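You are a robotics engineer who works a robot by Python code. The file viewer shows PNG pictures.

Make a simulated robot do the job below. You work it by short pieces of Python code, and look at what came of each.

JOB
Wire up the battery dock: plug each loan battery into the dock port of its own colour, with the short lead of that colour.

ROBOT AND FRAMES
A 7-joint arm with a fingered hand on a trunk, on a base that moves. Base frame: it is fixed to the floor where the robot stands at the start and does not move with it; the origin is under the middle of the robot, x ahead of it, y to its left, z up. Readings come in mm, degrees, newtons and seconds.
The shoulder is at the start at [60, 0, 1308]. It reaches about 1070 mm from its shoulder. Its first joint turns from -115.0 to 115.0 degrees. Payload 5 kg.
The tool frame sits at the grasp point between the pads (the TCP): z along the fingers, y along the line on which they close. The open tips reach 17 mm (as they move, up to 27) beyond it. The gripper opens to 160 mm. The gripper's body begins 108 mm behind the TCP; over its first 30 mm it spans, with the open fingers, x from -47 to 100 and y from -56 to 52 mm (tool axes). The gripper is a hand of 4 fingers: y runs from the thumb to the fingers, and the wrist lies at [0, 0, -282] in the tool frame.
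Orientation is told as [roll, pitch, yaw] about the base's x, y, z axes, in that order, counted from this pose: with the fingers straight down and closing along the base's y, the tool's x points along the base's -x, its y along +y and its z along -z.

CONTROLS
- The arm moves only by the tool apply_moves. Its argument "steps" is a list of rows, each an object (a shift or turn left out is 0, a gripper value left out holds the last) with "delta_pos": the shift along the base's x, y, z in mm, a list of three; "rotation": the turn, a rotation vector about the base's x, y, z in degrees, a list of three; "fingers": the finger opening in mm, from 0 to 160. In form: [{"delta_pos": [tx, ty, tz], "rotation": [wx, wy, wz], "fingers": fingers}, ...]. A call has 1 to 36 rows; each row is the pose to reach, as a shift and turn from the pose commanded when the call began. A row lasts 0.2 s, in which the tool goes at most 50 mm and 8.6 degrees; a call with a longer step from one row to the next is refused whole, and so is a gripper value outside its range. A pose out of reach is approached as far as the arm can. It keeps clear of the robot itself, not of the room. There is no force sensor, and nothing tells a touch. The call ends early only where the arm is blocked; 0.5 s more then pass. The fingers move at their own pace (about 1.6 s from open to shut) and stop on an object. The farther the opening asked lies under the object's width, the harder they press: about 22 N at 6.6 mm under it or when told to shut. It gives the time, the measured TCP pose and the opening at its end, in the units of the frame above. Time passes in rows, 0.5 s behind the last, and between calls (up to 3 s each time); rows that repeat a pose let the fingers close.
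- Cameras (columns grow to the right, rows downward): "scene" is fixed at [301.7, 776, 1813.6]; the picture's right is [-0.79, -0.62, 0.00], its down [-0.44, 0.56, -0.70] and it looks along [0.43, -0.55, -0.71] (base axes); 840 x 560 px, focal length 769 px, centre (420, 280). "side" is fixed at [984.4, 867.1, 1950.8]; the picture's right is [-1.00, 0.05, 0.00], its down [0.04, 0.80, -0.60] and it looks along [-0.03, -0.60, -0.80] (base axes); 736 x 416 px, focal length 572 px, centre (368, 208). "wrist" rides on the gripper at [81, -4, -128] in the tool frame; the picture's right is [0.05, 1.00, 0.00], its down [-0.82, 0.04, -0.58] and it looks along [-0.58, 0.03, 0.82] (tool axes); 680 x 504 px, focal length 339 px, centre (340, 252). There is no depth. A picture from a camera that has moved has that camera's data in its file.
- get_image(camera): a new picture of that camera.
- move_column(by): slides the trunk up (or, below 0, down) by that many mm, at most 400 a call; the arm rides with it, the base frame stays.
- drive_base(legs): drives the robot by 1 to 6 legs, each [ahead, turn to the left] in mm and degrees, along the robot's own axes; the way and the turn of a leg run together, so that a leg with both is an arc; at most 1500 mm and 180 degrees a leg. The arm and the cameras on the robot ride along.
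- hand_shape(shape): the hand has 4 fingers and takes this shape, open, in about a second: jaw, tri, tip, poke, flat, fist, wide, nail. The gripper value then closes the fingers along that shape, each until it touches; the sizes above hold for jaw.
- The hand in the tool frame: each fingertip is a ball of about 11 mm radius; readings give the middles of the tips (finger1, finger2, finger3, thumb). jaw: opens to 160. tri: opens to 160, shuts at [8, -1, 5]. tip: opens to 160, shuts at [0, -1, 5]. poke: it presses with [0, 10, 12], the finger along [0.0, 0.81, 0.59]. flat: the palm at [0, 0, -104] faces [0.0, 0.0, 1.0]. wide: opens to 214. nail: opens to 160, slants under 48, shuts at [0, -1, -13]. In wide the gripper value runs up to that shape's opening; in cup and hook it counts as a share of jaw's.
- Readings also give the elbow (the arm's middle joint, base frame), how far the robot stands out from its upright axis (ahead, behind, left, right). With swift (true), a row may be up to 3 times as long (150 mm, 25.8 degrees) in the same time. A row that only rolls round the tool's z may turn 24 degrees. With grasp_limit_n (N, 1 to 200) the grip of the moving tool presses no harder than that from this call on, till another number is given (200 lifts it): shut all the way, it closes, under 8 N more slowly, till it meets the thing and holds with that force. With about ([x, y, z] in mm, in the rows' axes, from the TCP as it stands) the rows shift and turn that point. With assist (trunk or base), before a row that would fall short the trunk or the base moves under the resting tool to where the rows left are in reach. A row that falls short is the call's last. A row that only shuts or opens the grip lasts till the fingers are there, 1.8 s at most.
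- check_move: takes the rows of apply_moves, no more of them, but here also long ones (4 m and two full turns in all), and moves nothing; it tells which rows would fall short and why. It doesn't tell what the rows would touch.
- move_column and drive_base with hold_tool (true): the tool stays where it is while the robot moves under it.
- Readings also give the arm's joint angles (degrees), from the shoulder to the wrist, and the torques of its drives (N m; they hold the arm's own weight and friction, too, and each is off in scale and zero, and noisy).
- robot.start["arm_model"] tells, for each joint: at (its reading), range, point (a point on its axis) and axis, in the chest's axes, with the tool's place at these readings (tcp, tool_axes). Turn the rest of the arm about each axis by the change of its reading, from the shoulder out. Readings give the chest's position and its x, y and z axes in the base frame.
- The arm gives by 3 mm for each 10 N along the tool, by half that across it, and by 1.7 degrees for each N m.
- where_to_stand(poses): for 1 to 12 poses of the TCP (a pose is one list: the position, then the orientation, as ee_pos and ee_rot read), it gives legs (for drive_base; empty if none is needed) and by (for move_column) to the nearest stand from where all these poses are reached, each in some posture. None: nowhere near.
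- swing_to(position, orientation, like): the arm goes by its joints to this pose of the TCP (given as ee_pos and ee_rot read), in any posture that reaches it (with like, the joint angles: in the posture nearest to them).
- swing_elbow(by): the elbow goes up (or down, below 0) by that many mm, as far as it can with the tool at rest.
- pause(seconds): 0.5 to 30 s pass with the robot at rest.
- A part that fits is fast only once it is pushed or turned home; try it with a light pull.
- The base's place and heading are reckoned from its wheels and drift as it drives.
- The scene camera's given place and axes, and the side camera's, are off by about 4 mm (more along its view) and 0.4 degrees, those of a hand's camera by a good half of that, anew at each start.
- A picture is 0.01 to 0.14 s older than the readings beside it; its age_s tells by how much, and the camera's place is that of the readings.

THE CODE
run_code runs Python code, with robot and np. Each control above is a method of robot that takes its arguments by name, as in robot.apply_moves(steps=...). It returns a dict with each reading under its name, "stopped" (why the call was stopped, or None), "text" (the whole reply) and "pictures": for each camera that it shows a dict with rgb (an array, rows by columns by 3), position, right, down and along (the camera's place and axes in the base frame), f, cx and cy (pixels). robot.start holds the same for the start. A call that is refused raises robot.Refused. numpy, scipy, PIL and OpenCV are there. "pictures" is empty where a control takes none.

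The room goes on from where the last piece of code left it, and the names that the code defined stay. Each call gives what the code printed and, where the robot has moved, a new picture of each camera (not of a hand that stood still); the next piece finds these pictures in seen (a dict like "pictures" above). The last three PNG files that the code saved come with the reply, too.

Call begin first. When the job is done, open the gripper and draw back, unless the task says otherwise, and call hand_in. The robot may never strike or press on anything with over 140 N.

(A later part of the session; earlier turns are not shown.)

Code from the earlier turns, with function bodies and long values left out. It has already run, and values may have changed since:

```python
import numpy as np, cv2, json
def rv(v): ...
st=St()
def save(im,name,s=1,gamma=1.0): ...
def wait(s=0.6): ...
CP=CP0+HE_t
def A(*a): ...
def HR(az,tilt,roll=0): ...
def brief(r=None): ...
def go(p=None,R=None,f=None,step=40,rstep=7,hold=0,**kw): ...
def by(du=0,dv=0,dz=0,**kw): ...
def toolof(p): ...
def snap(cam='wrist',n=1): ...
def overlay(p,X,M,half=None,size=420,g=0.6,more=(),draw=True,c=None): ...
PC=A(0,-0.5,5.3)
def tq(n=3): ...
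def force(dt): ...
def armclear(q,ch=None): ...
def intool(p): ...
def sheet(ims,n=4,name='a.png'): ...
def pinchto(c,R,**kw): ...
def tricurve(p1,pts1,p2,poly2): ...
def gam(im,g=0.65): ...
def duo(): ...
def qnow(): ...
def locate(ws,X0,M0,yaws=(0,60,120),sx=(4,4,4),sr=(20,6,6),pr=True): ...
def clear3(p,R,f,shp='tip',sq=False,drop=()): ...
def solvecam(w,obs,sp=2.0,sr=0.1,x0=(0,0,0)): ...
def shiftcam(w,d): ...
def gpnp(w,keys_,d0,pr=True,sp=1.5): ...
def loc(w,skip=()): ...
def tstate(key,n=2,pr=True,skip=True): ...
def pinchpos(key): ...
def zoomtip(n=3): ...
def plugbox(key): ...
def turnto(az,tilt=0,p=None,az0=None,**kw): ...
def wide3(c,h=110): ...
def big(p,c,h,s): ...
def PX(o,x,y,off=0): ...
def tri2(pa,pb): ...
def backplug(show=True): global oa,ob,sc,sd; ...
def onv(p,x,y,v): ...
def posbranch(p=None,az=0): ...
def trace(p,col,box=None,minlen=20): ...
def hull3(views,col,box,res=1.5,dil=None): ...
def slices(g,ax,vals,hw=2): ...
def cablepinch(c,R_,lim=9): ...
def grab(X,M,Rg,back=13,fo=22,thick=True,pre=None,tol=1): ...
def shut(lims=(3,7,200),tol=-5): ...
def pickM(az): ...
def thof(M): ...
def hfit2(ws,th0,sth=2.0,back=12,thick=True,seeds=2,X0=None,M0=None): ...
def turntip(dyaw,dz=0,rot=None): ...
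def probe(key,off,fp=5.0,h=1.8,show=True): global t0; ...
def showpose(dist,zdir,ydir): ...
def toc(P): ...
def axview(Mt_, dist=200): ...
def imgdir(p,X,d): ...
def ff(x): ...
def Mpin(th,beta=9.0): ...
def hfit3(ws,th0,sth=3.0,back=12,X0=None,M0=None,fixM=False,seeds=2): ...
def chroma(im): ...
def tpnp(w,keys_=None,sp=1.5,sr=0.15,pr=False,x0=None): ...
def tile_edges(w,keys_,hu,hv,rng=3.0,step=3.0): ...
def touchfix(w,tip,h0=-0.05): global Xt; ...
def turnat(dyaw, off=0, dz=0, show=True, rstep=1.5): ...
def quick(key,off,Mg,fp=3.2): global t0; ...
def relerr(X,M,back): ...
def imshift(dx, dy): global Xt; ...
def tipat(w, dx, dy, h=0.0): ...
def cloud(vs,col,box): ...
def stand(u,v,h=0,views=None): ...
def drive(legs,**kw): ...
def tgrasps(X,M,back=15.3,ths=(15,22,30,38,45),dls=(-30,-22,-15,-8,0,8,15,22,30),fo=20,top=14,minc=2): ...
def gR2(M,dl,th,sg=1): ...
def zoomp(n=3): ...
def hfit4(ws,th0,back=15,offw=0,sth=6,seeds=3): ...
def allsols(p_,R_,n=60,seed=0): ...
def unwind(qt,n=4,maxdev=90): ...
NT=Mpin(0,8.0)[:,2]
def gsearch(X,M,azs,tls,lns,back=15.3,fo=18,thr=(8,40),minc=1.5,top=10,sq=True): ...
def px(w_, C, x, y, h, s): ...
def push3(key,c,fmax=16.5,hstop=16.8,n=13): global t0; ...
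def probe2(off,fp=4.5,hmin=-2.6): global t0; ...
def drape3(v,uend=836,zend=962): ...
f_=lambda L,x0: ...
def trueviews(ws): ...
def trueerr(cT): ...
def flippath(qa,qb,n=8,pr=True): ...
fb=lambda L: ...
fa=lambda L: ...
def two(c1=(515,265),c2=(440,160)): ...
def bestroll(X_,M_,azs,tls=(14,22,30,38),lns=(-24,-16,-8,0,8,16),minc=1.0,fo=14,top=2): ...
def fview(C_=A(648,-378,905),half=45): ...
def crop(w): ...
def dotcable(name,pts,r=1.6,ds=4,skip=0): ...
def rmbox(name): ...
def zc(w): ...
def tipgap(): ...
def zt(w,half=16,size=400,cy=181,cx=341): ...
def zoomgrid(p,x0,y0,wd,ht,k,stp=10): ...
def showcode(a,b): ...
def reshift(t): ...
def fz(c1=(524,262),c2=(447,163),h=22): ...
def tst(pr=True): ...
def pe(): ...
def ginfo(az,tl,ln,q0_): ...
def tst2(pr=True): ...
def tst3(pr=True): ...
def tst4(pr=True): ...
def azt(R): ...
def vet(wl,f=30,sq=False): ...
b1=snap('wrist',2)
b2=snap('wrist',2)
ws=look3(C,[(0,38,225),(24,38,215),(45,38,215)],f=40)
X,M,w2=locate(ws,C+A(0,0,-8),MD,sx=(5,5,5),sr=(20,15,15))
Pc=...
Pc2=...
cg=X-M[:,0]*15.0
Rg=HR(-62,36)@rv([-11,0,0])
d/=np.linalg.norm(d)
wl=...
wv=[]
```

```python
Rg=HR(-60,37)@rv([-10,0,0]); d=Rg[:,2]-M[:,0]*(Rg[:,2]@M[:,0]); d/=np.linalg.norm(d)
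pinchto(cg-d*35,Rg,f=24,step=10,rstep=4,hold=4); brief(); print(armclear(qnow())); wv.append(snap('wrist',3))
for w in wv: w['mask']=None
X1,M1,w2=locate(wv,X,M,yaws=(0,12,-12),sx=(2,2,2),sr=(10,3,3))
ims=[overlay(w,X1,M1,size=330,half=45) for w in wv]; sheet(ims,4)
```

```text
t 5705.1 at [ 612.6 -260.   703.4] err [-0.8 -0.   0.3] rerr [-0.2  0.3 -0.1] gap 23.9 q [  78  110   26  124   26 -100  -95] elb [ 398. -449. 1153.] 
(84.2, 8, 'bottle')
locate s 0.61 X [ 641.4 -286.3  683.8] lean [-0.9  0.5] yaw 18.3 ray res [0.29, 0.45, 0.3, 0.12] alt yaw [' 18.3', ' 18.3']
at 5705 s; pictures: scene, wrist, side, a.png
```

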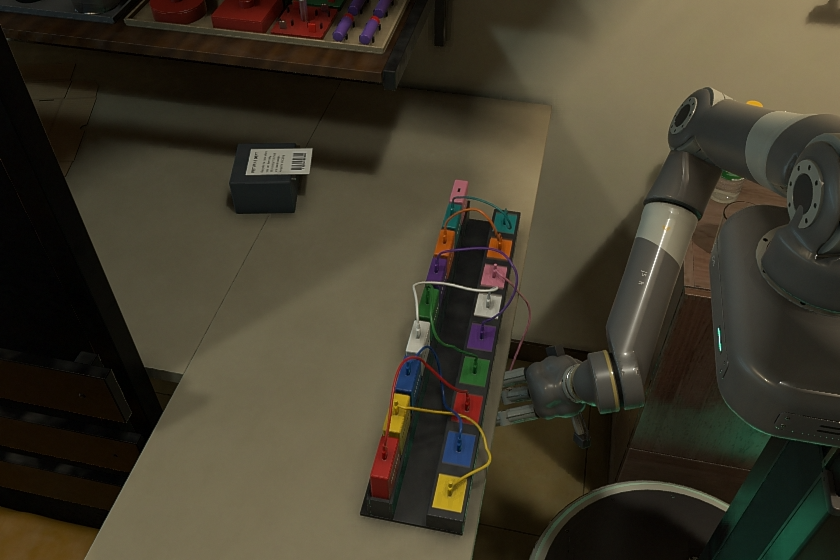

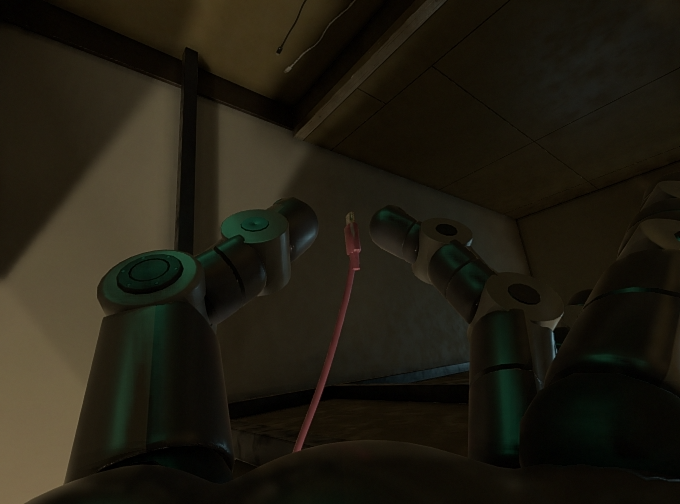

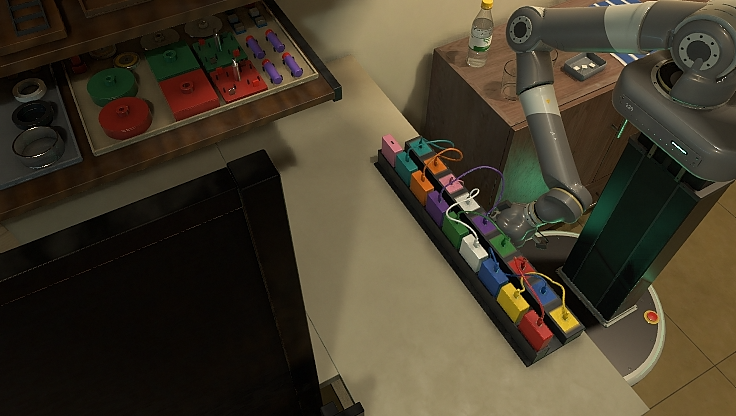

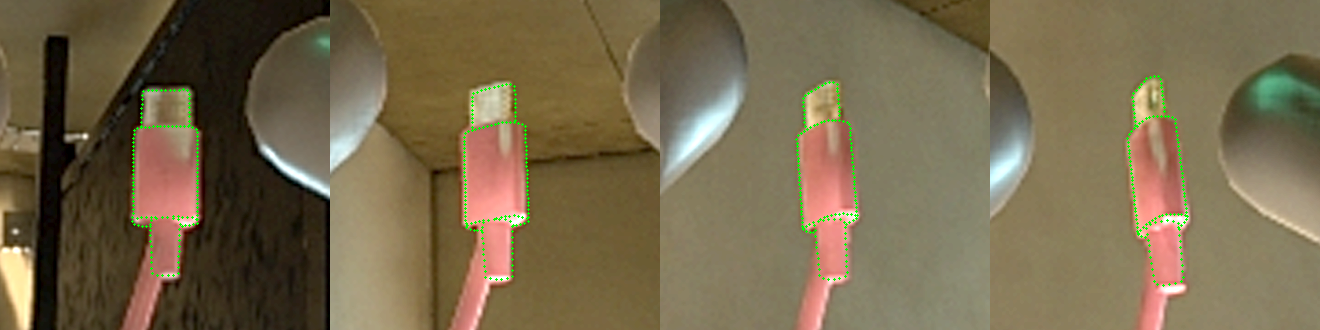

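```python
ims=[]
X=X1.copy(); M=M1.copy(); cg=X-M[:,0]*15.2
Rg=ginfo(-62,37,-10,qnow()); d=Rg[:,2]-M[:,0]*(Rg[:,2]@M[:,0]); d/=np.linalg.norm(d); t0=tq(3)
pinchto(cg-d*14,Rg,f=18,hold=4,step=6,tol=0); e,w,Xn=relerr(X,M,15.2); ims.append(overlay(w,X,M,size=400,half=45)); print(np.round(force(tq(3)-t0),1)); t0=tq(3)
by(*e,hold=4,step=4,tol=-1); e,w,Xn=relerr(X,M,15.2); ims.append(overlay(w,X,M,size=400,half=45)); print(np.round(force(tq(3)-t0),1))
if np.linalg.norm(e)>0.9:
    by(*(e*0.7),hold=3,tol=-2); e,w,Xn=relerr(X,M,15.2)
ims.append(zc(w)); sheet(ims,3); brief(); print(armclear(qnow()))
```

```text
az -62 tl 37 ln -10 th 36 roll 11 side 1 cable x -127 y -2 (9.1, 'f3', 'apron') [ 77. 109.  29. 121.  29. -96. -96.] 0.0 (88.5, 18, 'table')
rel err [ 10.6 -11.    0.7]
[-0.8  0.5  0.6]
rel err [-0.5  0.4 -0.2]
[-0.6  0.6  0.7]
t 5712.5 at [ 639.2 -285.1  702.9] err [-0.9 -0.6 -0.8] rerr [-0.1  0.2  0.2] gap 18.2 q [ 77 109  29 121  28 -95 -97] elb [ 409. -455. 1169.] 
(88.3, 18, 'table')
at 5713 s; pictures: scene, wrist, side, a.png
```

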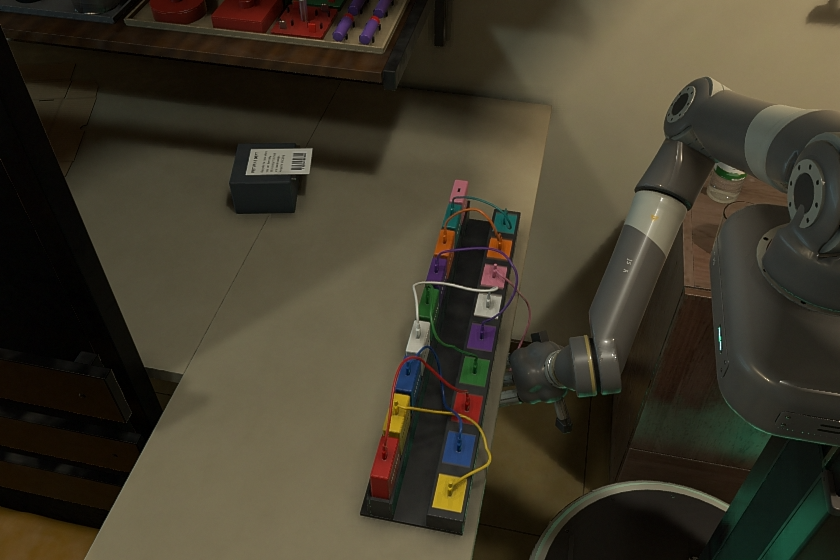

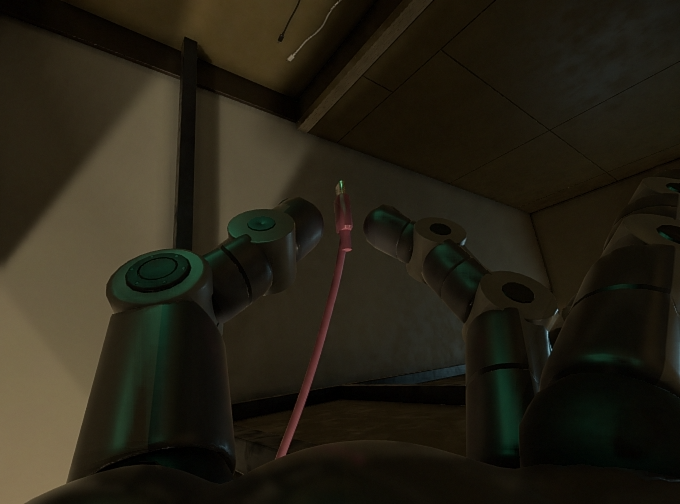

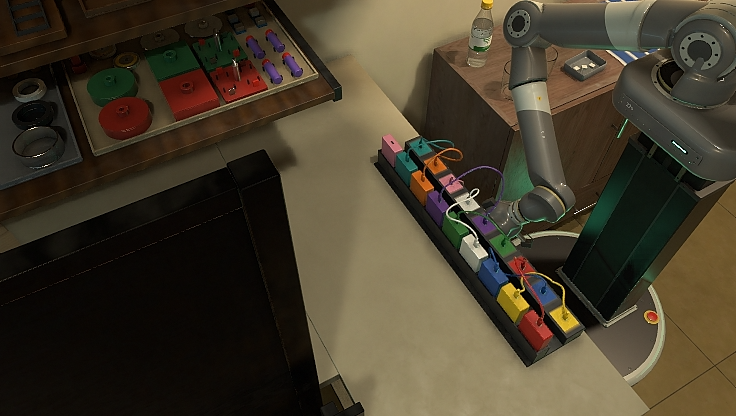

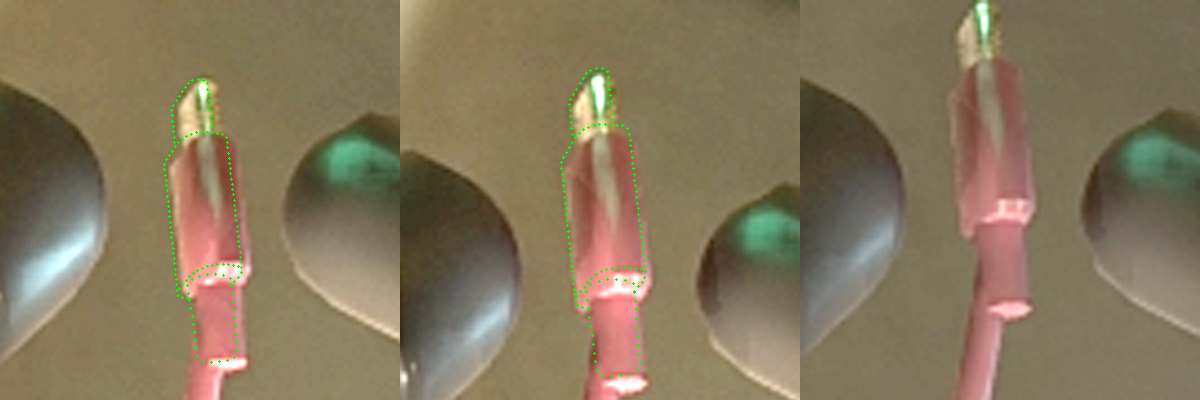

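```python
ims=[]
go(f=9,hold=4,tol=-5,grasp_limit_n=3); print('gap',st.r['finger_gap'],tipgap()); ims.append(zc(snap('wrist',2)))
go(f=4,hold=5,tol=-5,grasp_limit_n=3); print('gap',st.r['finger_gap'],tipgap()); ims.append(zc(snap('wrist',2)))
go(f=0,hold=3,tol=-5,grasp_limit_n=7); print('gap',st.r['finger_gap'],tipgap()); w=snap('wrist',4); ims.append(zc(w))
Xa,Ma=hfit4([w],36); ims.append(overlay(intool(w),Xa,Ma,size=400,half=35)); sheet(ims,4); print(np.round(force(tq(3)-t0),1))
```

```text
gap 8.4 32.8
gap 7.3 25.6
gap 0.2 17.3
  0.270 th 33.3 side -5.0 roll -5.3 pinch in plug [-9.8 -3.4  0.6] tip [ 6.3 -2.  20.9]
  0.270 th 33.3 side -5.0 roll -5.5 pinch in plug [-9.8 -3.5  0.6] tip [ 6.3 -2.  21. ]
  0.270 th 33.4 side -4.9 roll -5.4 pinch in plug [-9.7 -3.3  0.6] tip [ 6.3 -1.9 20.8]
[-0.5  0.7  0.9]
at 5721 s; pictures: scene, wrist, side, a.png
```

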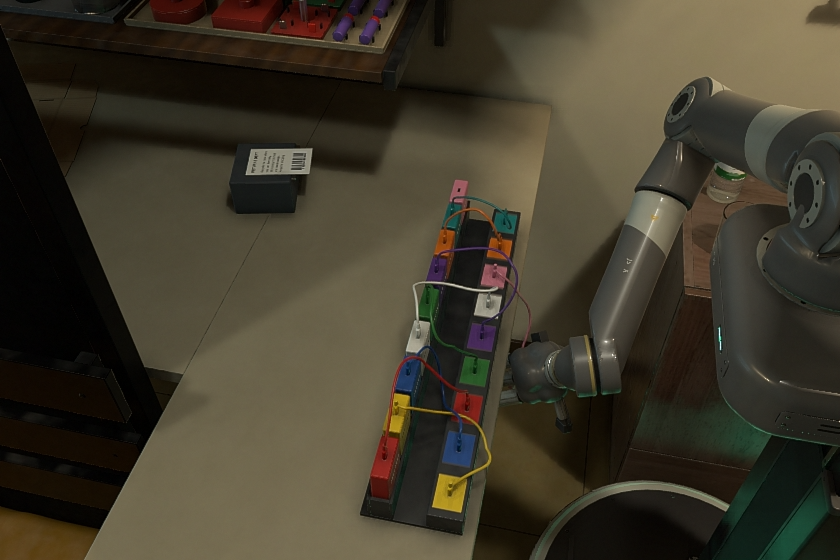

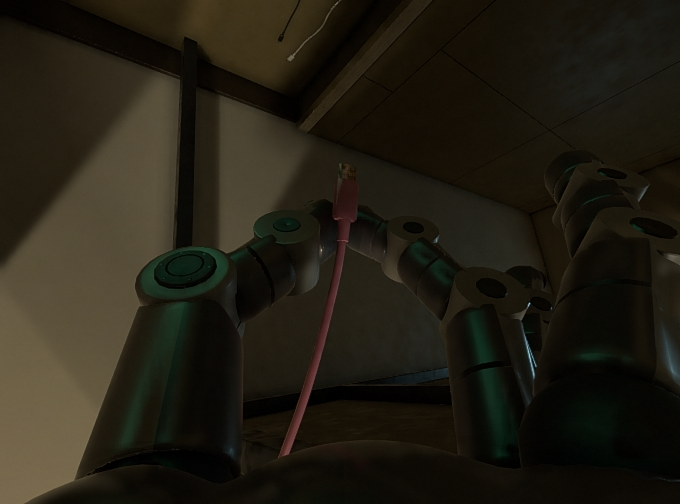

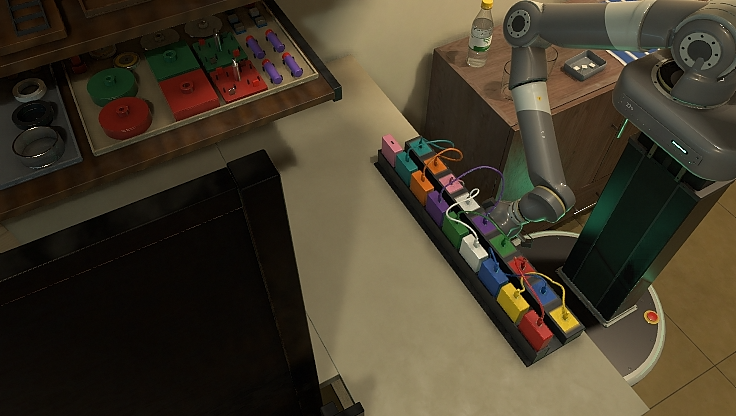

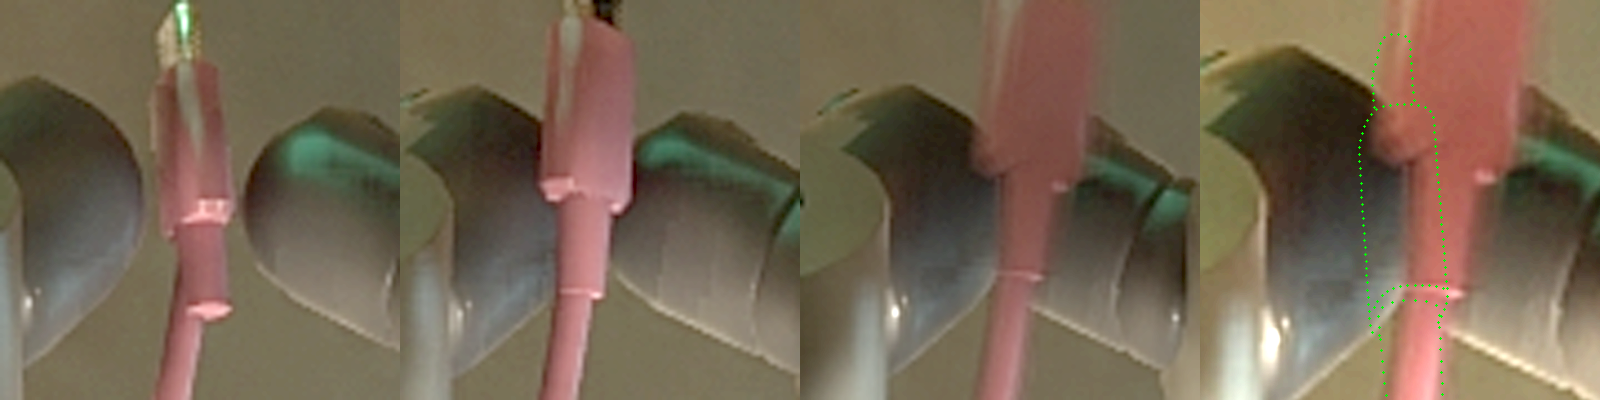

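```python
ims=[]
go(f=9,hold=5,tol=-5); ims.append(zc(snap('wrist',1))); go(f=20,hold=5,tol=-5); wait(2); w0=snap('wrist',3); ims.append(zc(w0))
sheet(ims,2); brief()
```

```text
t 5726.6 at [ 639.2 -285.1  702.9] err [-0.9 -0.6 -0.8] rerr [-0.1  0.2  0.2] gap 19.1 q [ 77 109  29 121  28 -95 -97] elb [ 409. -455. 1169.]
at 5727 s; pictures: scene, wrist, side, a.png
```

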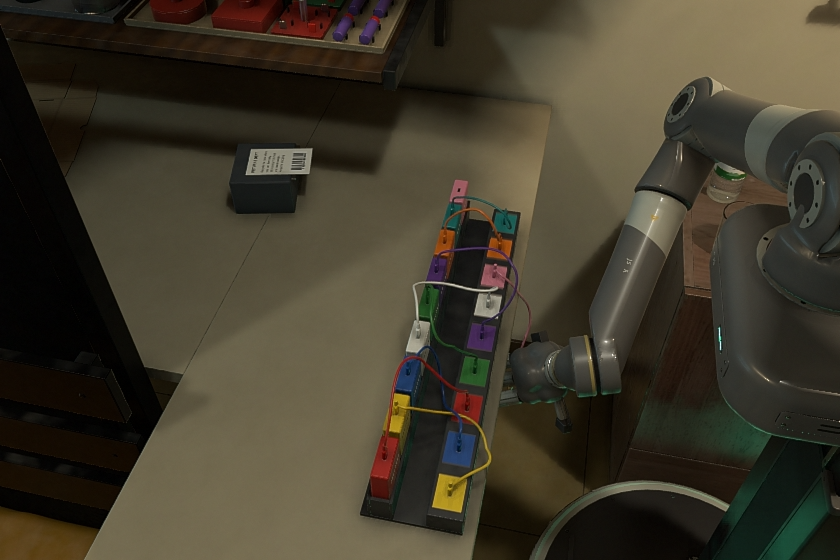

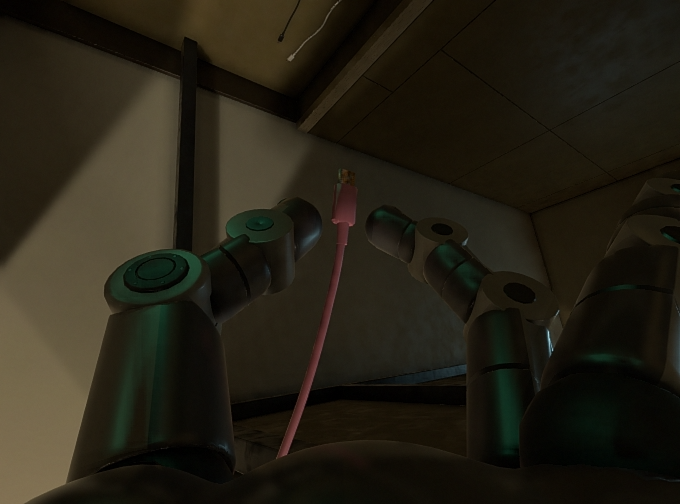

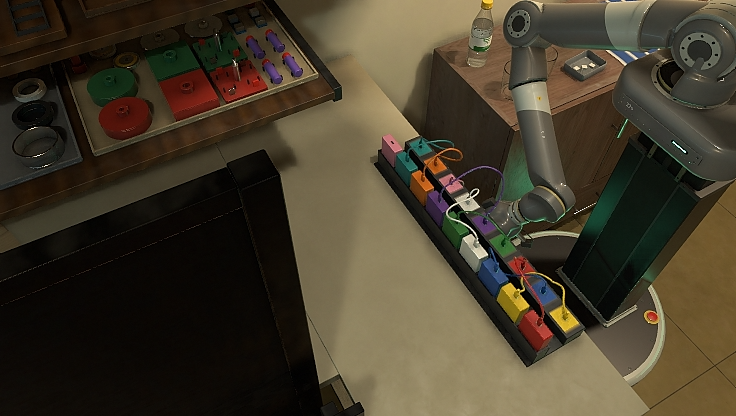

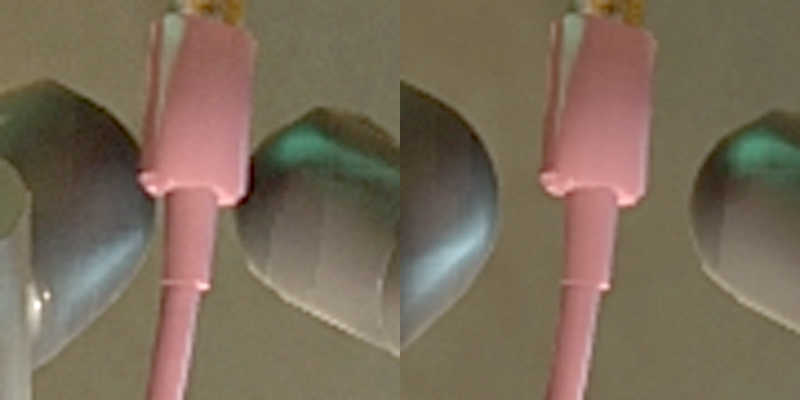

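```python
go(f=26,hold=2,tol=-5)
pinchto(cg-d*45,Rg,step=8,hold=3,tol=0); wv=[snap('wrist',3)]
for p_,R_ in (wl[2],wl[1],wl[0]):
    go(p_,R_,f=34,step=15,rstep=5,hold=4); wv.append(snap('wrist',3))
for w in wv: w['mask']=None
X,M,w2=locate(wv,X,M,yaws=(0,45,90,135),sx=(3,3,3),sr=(15,6,6))
ims=[overlay(w,X,M,size=330,half=45) for w in wv]; sheet(ims,4); brief()
```

```text
locate s 0.60 X [ 635.8 -275.2  684.7] lean [ -2.6 -12.1] yaw -83.2 ray res [0.51, 0.44, 0.07, 0.63] alt yaw [' -83.2', ' -83.2']
t 5735.4 at [ 584.4 -305.1  706.4] err [-0.6 -0.1  1.4] rerr [ 0.  -0.1  0.2] gap 33.2 q [ 50  89 -10 119 -28 -74 -91] elb [ 557. -408. 1288.]
at 5735 s; pictures: scene, wrist, side, a.png
```

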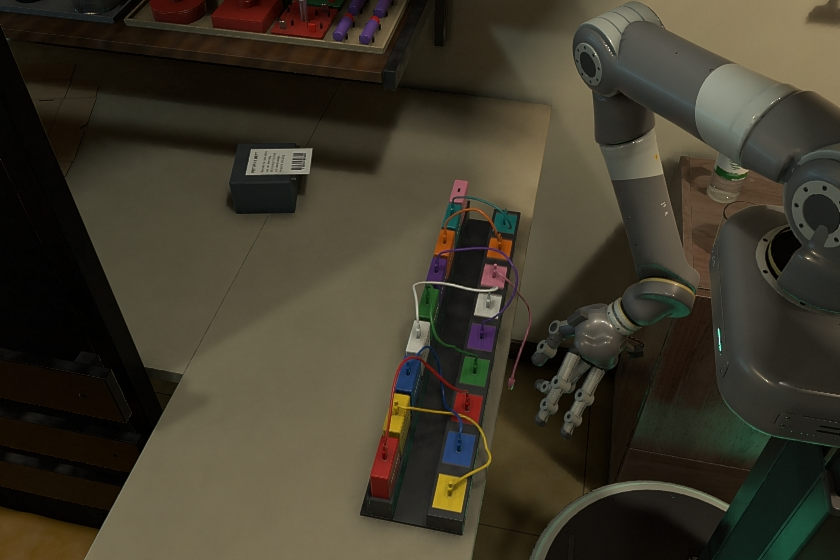

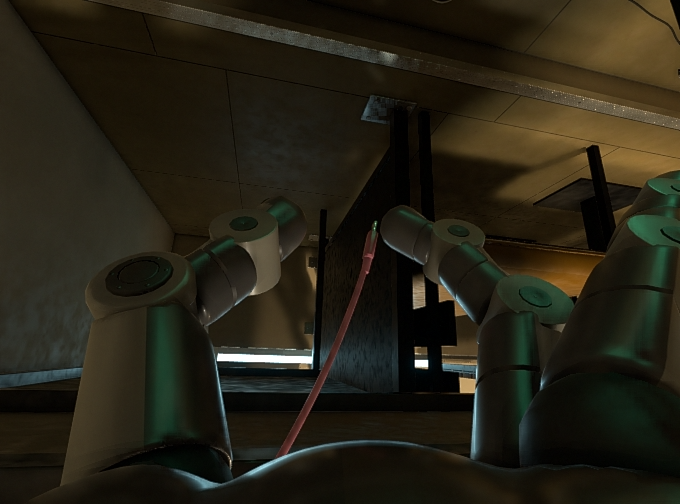

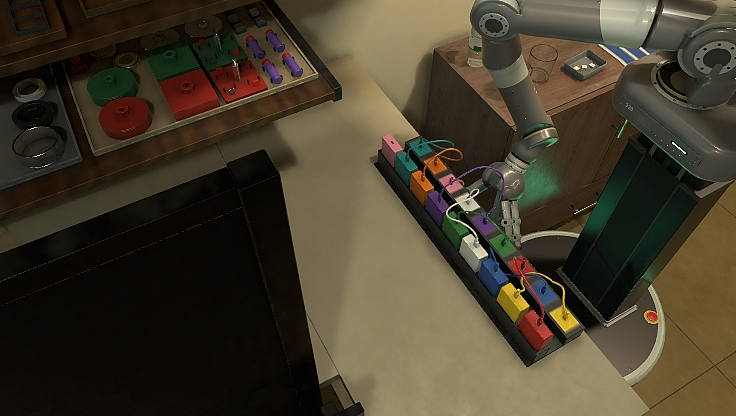

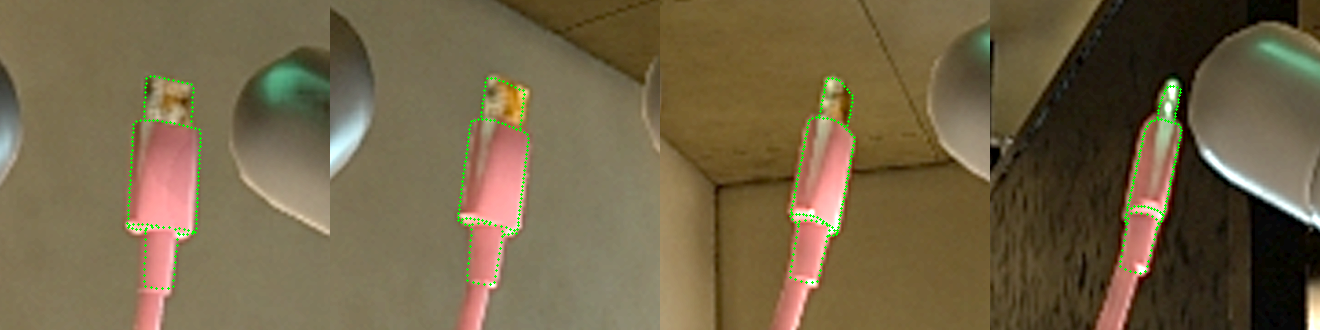

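```python
save(np.hstack([gam(w['rgb']) for w in (wv[1],wv[3])]),'w.png')
cg=X-M[:,0]*15.2
out=[]
for az in range(-15,30,3):
  for tl in range(32,44,2):
    for ln in range(-20,21,2):
        R_=HR(az,tl)@rv([ln,0,0]); p_=cg-R_@PC; n=R_@NT; at=R_.T@M[:,0]
        th=np.degrees(np.arctan2(at[0],at[2])); rl=np.degrees(np.arctan((n@M[:,1])/(n@M[:,2]))); sd=np.degrees(np.arcsin(n@M[:,0]))
        if not 33<th<39: continue
        out.append((np.hypot(rl,1.3*sd),az,tl,ln))
out.sort()
for r in out[:6]: ginfo(*r[1:],qnow())
```

```text
az 0 tl 38 ln -20 th 35 roll -0 side -2 cable x -54 y -16 (46.3, 'body', 'table') [ 49.  88.  -8. 110. -50. -64. -69.] 0.0 (119.5, 14, 'archT6')
az 0 tl 40 ln -20 th 36 roll 0 side -3 cable x -62 y -15 (51.5, 'body', 'table') [ 50.  89.  -8. 109. -50. -66. -70.] 0.0 (118.4, 18, 'cab')
az 0 tl 42 ln -20 th 38 roll 1 side -3 cable x -71 y -14 (56.7, 'body', 'table') [ 51.  90.  -8. 109. -49. -69. -71.] 0.0 (110.6, 18, 'cab')
az 3 tl 38 ln -20 th 34 roll 3 side -2 cable x -49 y -15 (43.4, 'body', 'table') [ 48.  88.  -9. 109. -53. -64. -68.] 0.0 (115.9, 14, 'archT6')
az 3 tl 40 ln -20 th 36 roll 3 side -2 cable x -57 y -14 (48.6, 'body', 'table') [ 49.  89.  -9. 108. -53. -66. -69.] 0.0 (117.2, 18, 'cab')
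az -3 tl 38 ln -20 th 35 roll -3 side -2 cable x -59 y -16 (49.1, 'body', 'table') [ 50.  88.  -7. 111. -47. -65. -70.] 0.0 (123.0, 14, 'archT6')
at 5735 s; pictures: w.png
```

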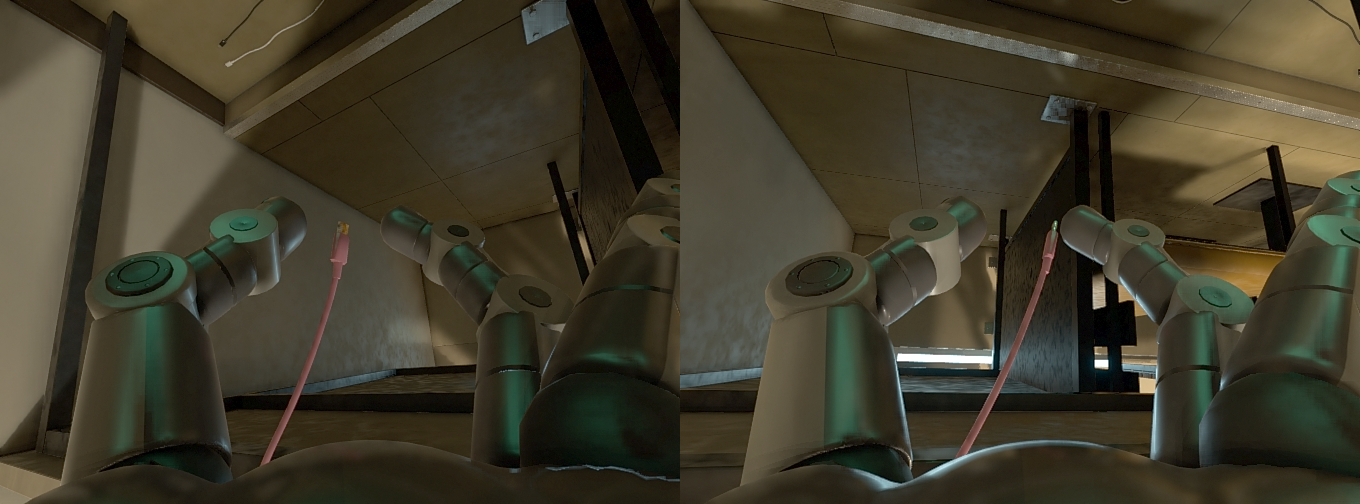

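```python
Rg=ginfo(0,40,-20,qnow()); d=Rg[:,2]-M[:,0]*(Rg[:,2]@M[:,0]); d/=np.linalg.norm(d); yv=np.cross(M[:,0],d); print(d,yv)
wv2=[]
for s_,R_ in ((-1,HR(24,40)@rv([-12,0,0])),(1,HR(-22,40)@rv([-20,0,0])),(0,Rg)):
    dd=R_[:,2]-M[:,0]*(R_[:,2]@M[:,0]); dd/=np.linalg.norm(dd)
    pinchto(cg-dd*36,R_,f=30,step=10,rstep=4,hold=5); wv2.append(snap('wrist',3))
for w in wv2: w['mask']=None
X1,M1,w2=locate(wv2,X,M,yaws=(0,12,-12),sx=(2,2,2),sr=(10,3,3)); print('along d',round((X1-X)@d,2))
ims=[overlay(w,X1,M1,size=330,half=45) for w in wv2]; sheet(ims,3); brief()
```

```text
az 0 tl 40 ln -20 th 36 roll 0 side -3 cable x -62 y -15 (51.5, 'body', 'table') [ 50.  89.  -8. 109. -50. -66. -70.] 0.0 (118.4, 18, 'cab')
[0.95 0.29 0.11] [ 0.31 -0.93 -0.19]
locate s 0.66 X [ 636.2 -274.2  685. ] lean [ -4.4 -12.1] yaw -85.4 ray res [0.25, 0.26, 0.5] alt yaw [' -85.4', ' -85.4']
along d 0.67
t 5743.3 at [ 595.8 -289.8  700.1] err [-1.8  0.4  0.5] rerr [-0.2 -0.2 -0.3] gap 29.1 q [ 52  91 -11 110 -50 -70 -70] elb [ 543. -418. 1279.]
at 5743 s; pictures: scene, wrist, side, a.png
```

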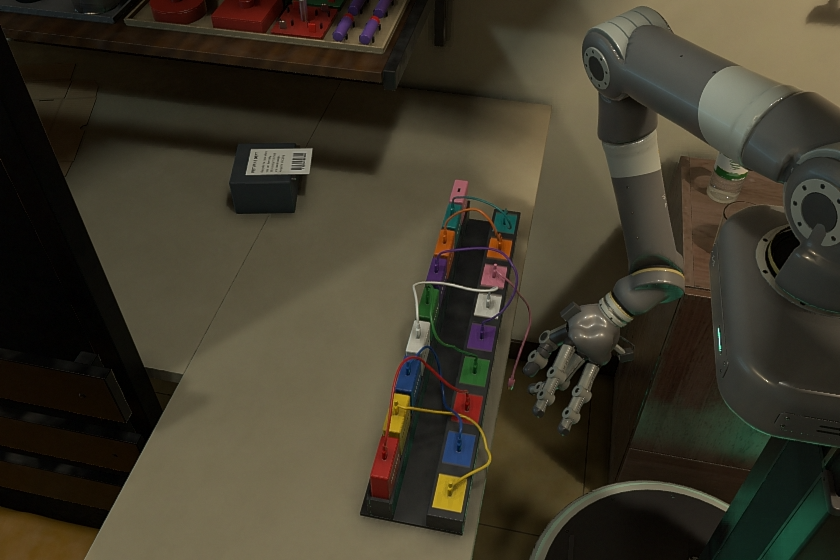

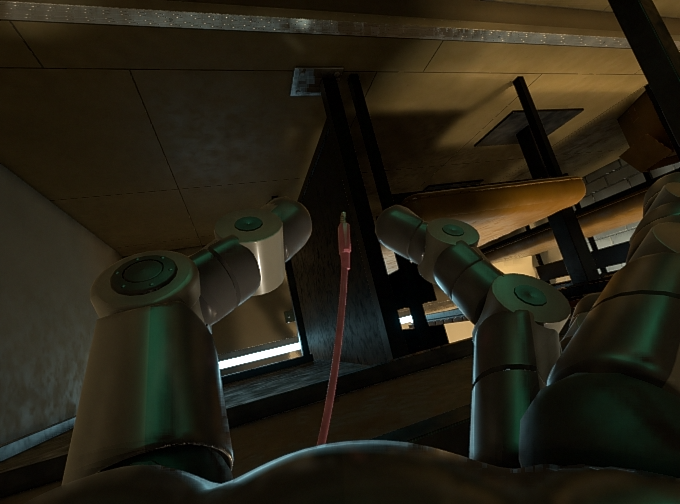

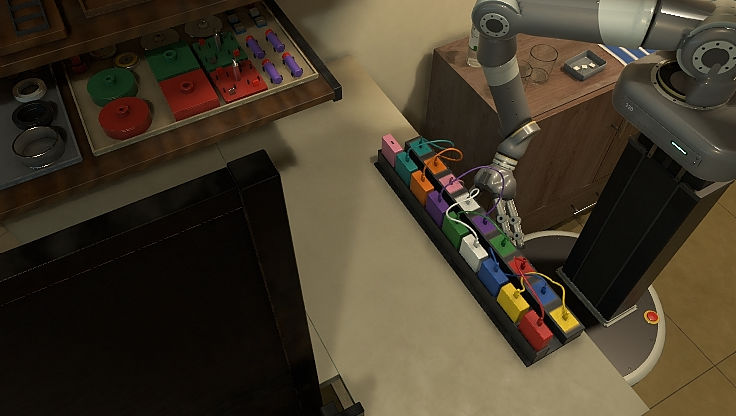

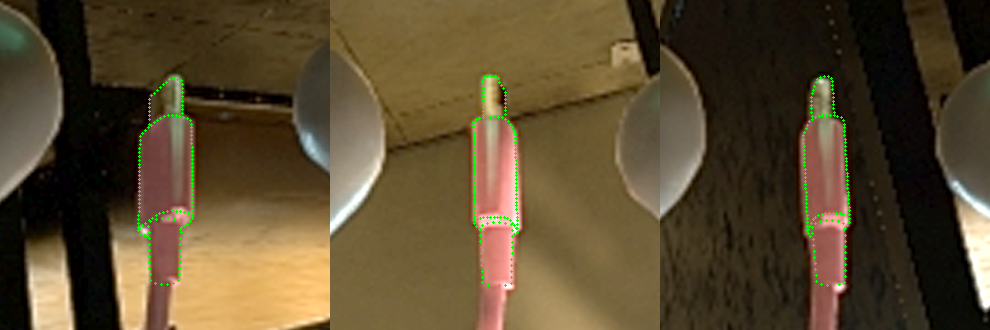

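```python
ims=[]
X=0.5*(X+X1); M=M1.copy(); cg=X-M[:,0]*14.7
Rg=ginfo(-3,40,-20,qnow()); d=Rg[:,2]-M[:,0]*(Rg[:,2]@M[:,0]); d/=np.linalg.norm(d); t0=tq(3)
pinchto(cg-d*14,Rg,f=18,hold=4,step=6,tol=0); e,w,Xn=relerr(X,M,14.7); ims.append(overlay(w,X,M,size=400,half=45))
by(*e,hold=4,step=4,tol=-1); e,w,Xn=relerr(X,M,14.7); ims.append(overlay(w,Xn,M,size=400,half=45))
if np.linalg.norm(e)>0.9:
    by(*(e*0.7),hold=3,tol=-2); e,w,Xn=relerr(X,M,14.7)
ims.append(zc(w))
go(f=9,hold=4,tol=-5,grasp_limit_n=3); print('gap',st.r['finger_gap'],tipgap()); ims.append(zc(snap('wrist',2)))
go(f=5,hold=5,tol=-5,grasp_limit_n=3); print('gap',st.r['finger_gap'],tipgap()); w=snap('wrist',3); ims.append(zc(w))
sheet(ims,3); brief()
```

```text
az -3 tl 40 ln -20 th 35 roll -1 side -3 cable x -67 y -16 (54.5, 'body', 'table') [ 50.  89.  -7. 111. -46. -68. -70.] 0.0 (120.7, 18, 'cab')
rel err [14.8  2.8  1.1]
rel err [-1.3 -0.4  0. ]
rel err [ 0.3  0.1 -0.4]
gap 9.5 33.5
gap 7.2 26.1
t 5752.2 at [ 633.2 -279.5  703.4] err [1.3 0.4 0.9] rerr [-0.2  0.  -0. ] gap 7.2 q [ 50  90  -7 110 -46 -68 -70] elb [ 557. -410. 1284.]
at 5752 s; pictures: scene, wrist, side, a.png
```

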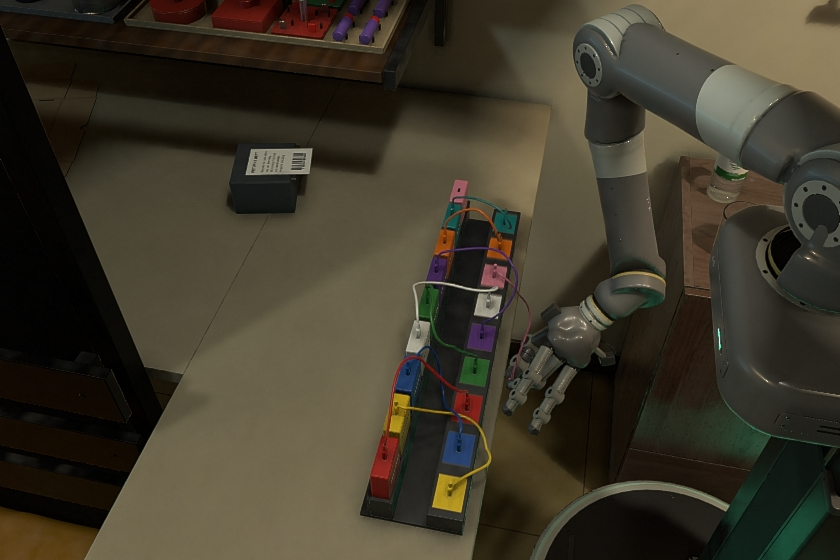

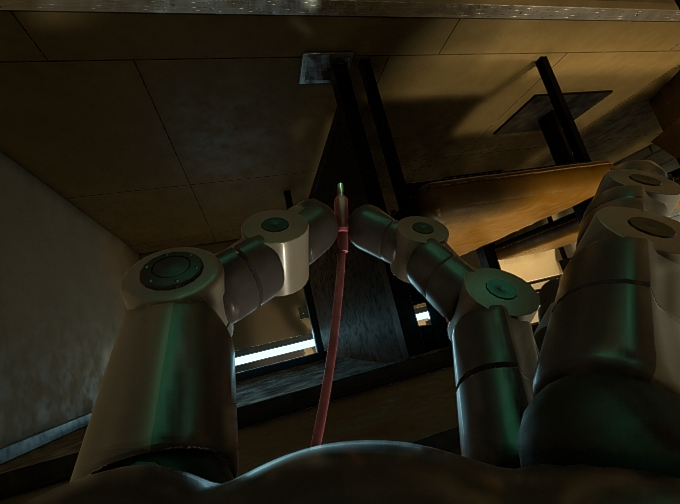

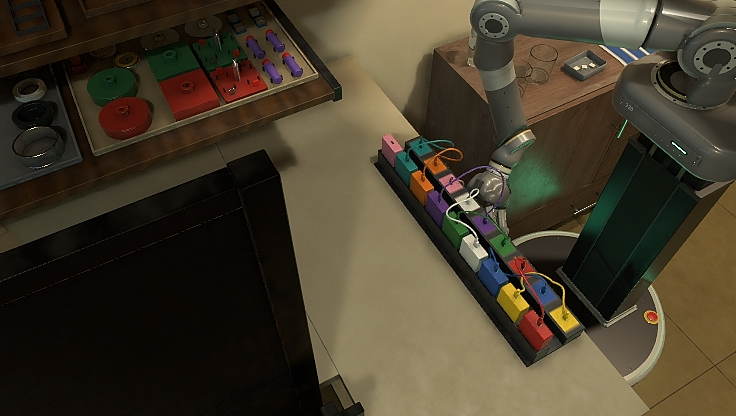

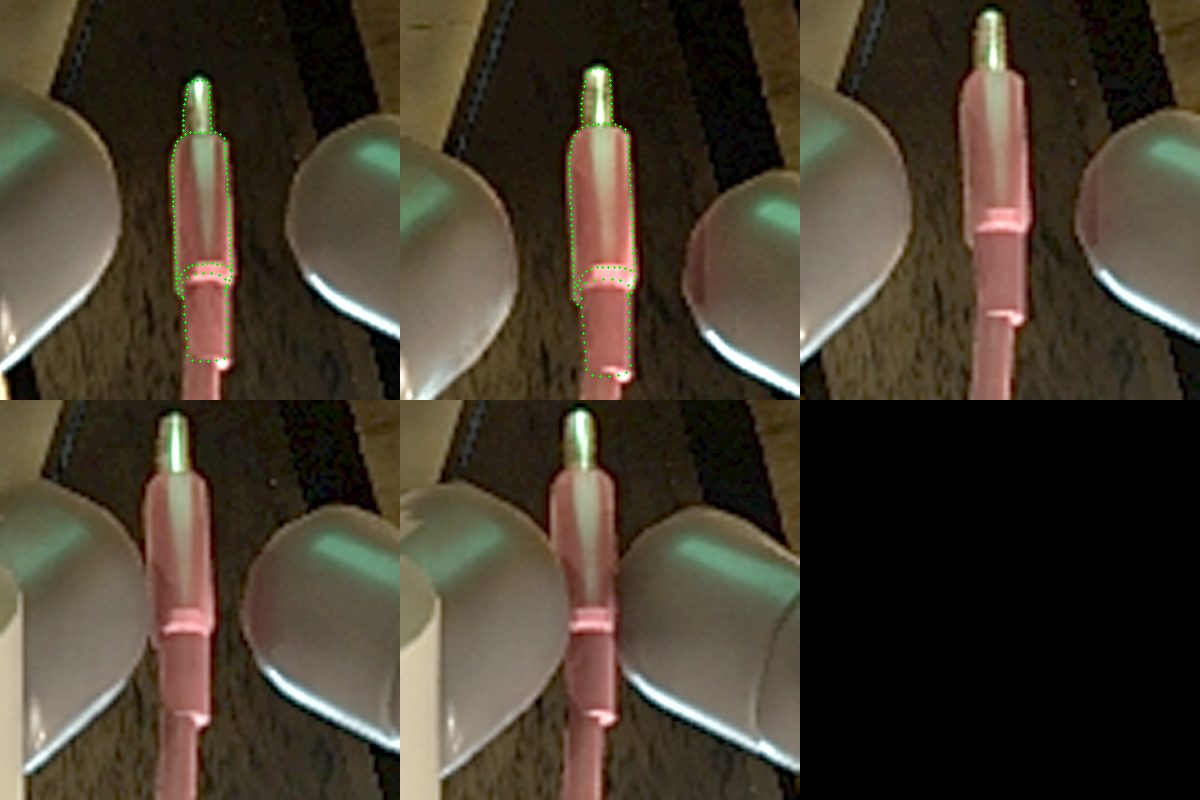

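```python
ims=[]
go(f=0,hold=3,tol=-5,grasp_limit_n=7); print('gap',st.r['finger_gap'],tipgap()); w=snap('wrist',4); ims.append(zc(w))
Xa,Ma=hfit4([w],35); ims.append(overlay(intool(w),Xa,Ma,size=400,half=35)); sheet(ims,2)
```

```text
gap 5.6 24.3
  0.519 th 37.4 side -4.9 roll -6.1 pinch in plug [-14.8  -0.   -0.9] tip [13.6 -3.4 21.5]
  0.519 th 37.5 side -4.9 roll -6.2 pinch in plug [-14.7   0.1  -0.9] tip [13.7 -3.4 21.3]
  0.519 th 37.4 side -4.9 roll -6.1 pinch in plug [-14.9  -0.2  -0.8] tip [13.5 -3.4 21.7]
at 5754 s; pictures: scene, wrist, side, a.png
```

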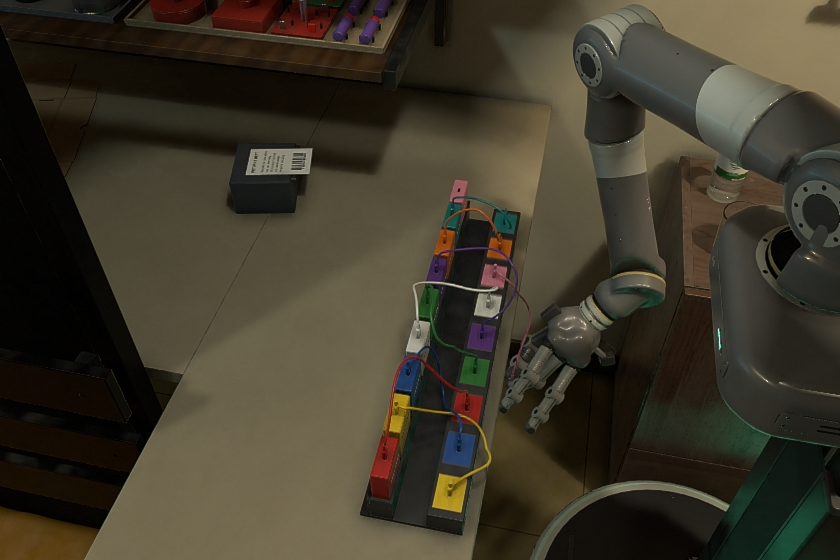

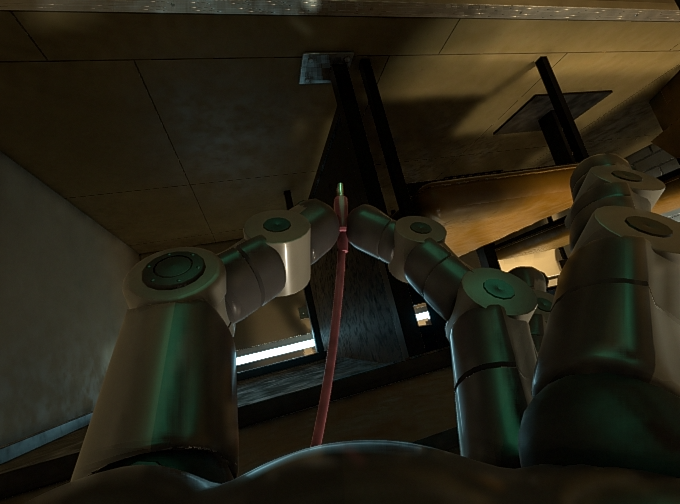

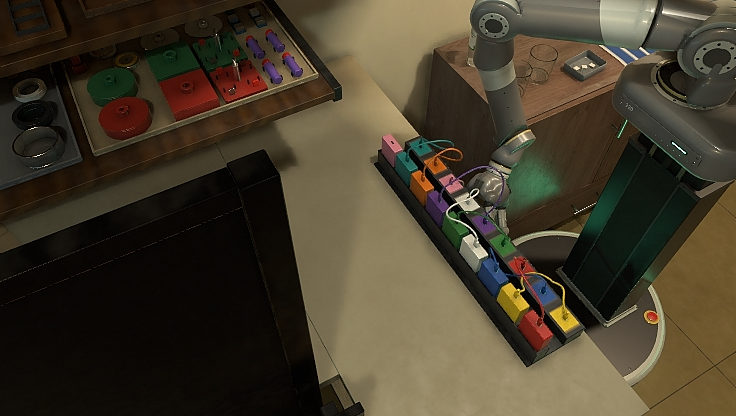

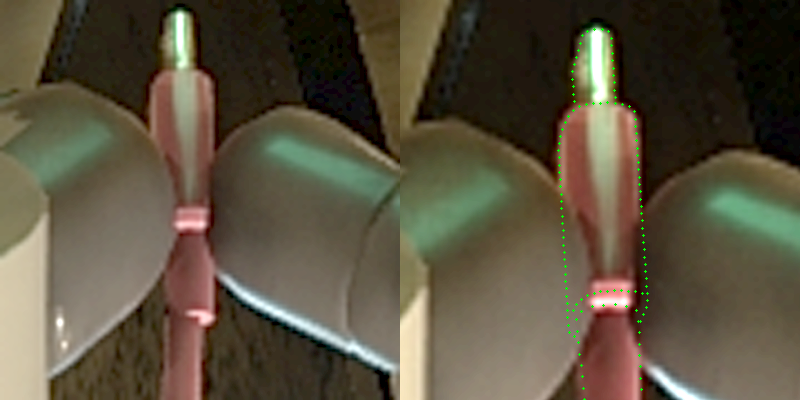

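```python
ims=[]
go(f=9.5,hold=4,tol=-5); ims.append(zc(snap('wrist',2)))
r=Rg@(PC-CP); r/=np.linalg.norm(r); pA=toolof(snap('wrist',1))[0]
by(*(1.4*r+A(0,0,0.3)),hold=4,tol=-5); w=snap('wrist',2); ims.append(zc(w)); mv=toolof(w)[0]-pA; print('moved',np.round(mv,1),np.round(r,2),'along',round(mv@r,2))
```

```text
moved [ 1.2 -1.3  0.7] [ 0.92  0.28 -0.27] along 0.58
at 5756 s; pictures: scene, wrist, side
```

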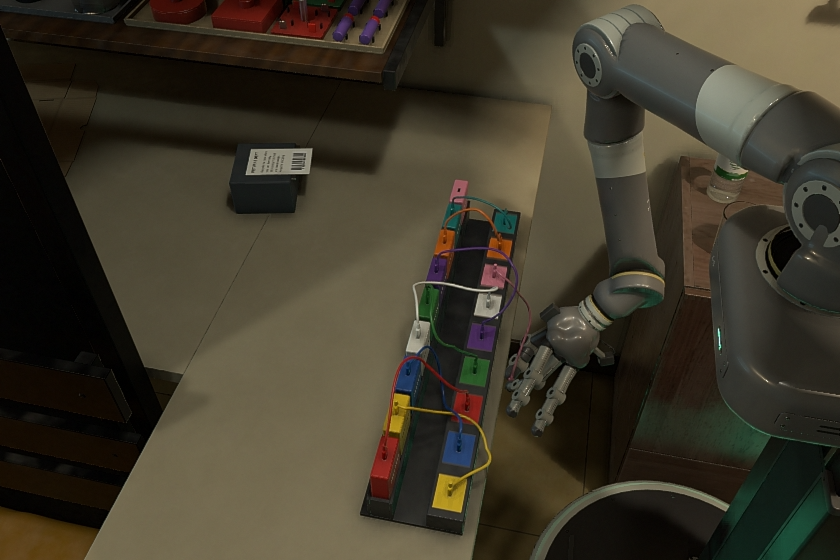

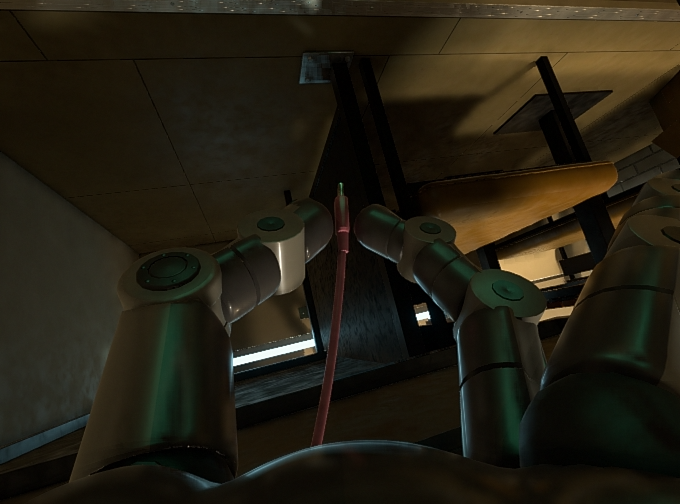

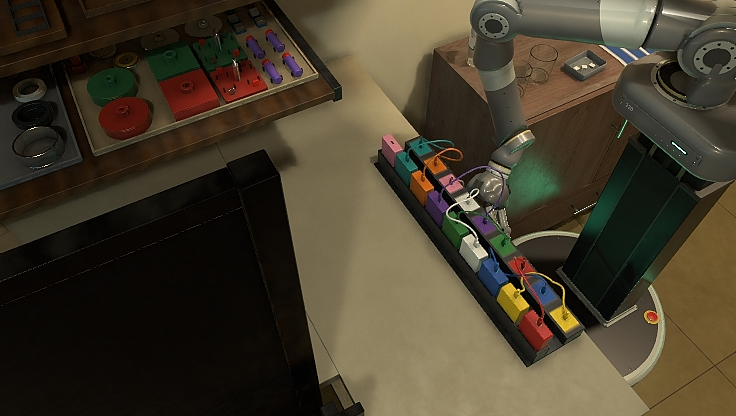

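```python
by(*(0.9*r+A(0,0.5,0)),hold=4,tol=-5); w=snap('wrist',2); ims.append(zc(w)); mv=toolof(w)[0]-pA; print('moved',np.round(mv,1),'along',round(mv@r,2))
go(f=5,hold=5,tol=-5,grasp_limit_n=3); print('gap',st.r['finger_gap'],tipgap()); ims.append(zc(snap('wrist',2)))
go(f=0,hold=3,tol=-5,grasp_limit_n=7); print('gap',st.r['finger_gap'],tipgap()); w=snap('wrist',4); ims.append(zc(w))
Xa,Ma=hfit4([w],35); ims.append(overlay(intool(w),Xa,Ma,size=400,half=35)); sheet(ims,3)
```

```text
moved [ 2.5 -0.5 -0.1] along 2.17
gap 8.7 27.4
gap 8.0 25.4
  0.532 th 37.9 side -3.9 roll -6.7 pinch in plug [-15.9  -0.8  -0.2] tip [13.2 -2.5 23. ]
  0.532 th 37.9 side -4.1 roll -6.7 pinch in plug [-15.8  -0.6  -0.2] tip [13.3 -2.6 22.7]
  0.522 th 45.6 side -4.6 roll -7.1 pinch in plug [-14.5   0.9  -0.4] tip [15.8 -2.7 18.7]
at 5760 s; pictures: scene, wrist, side, a.png
```

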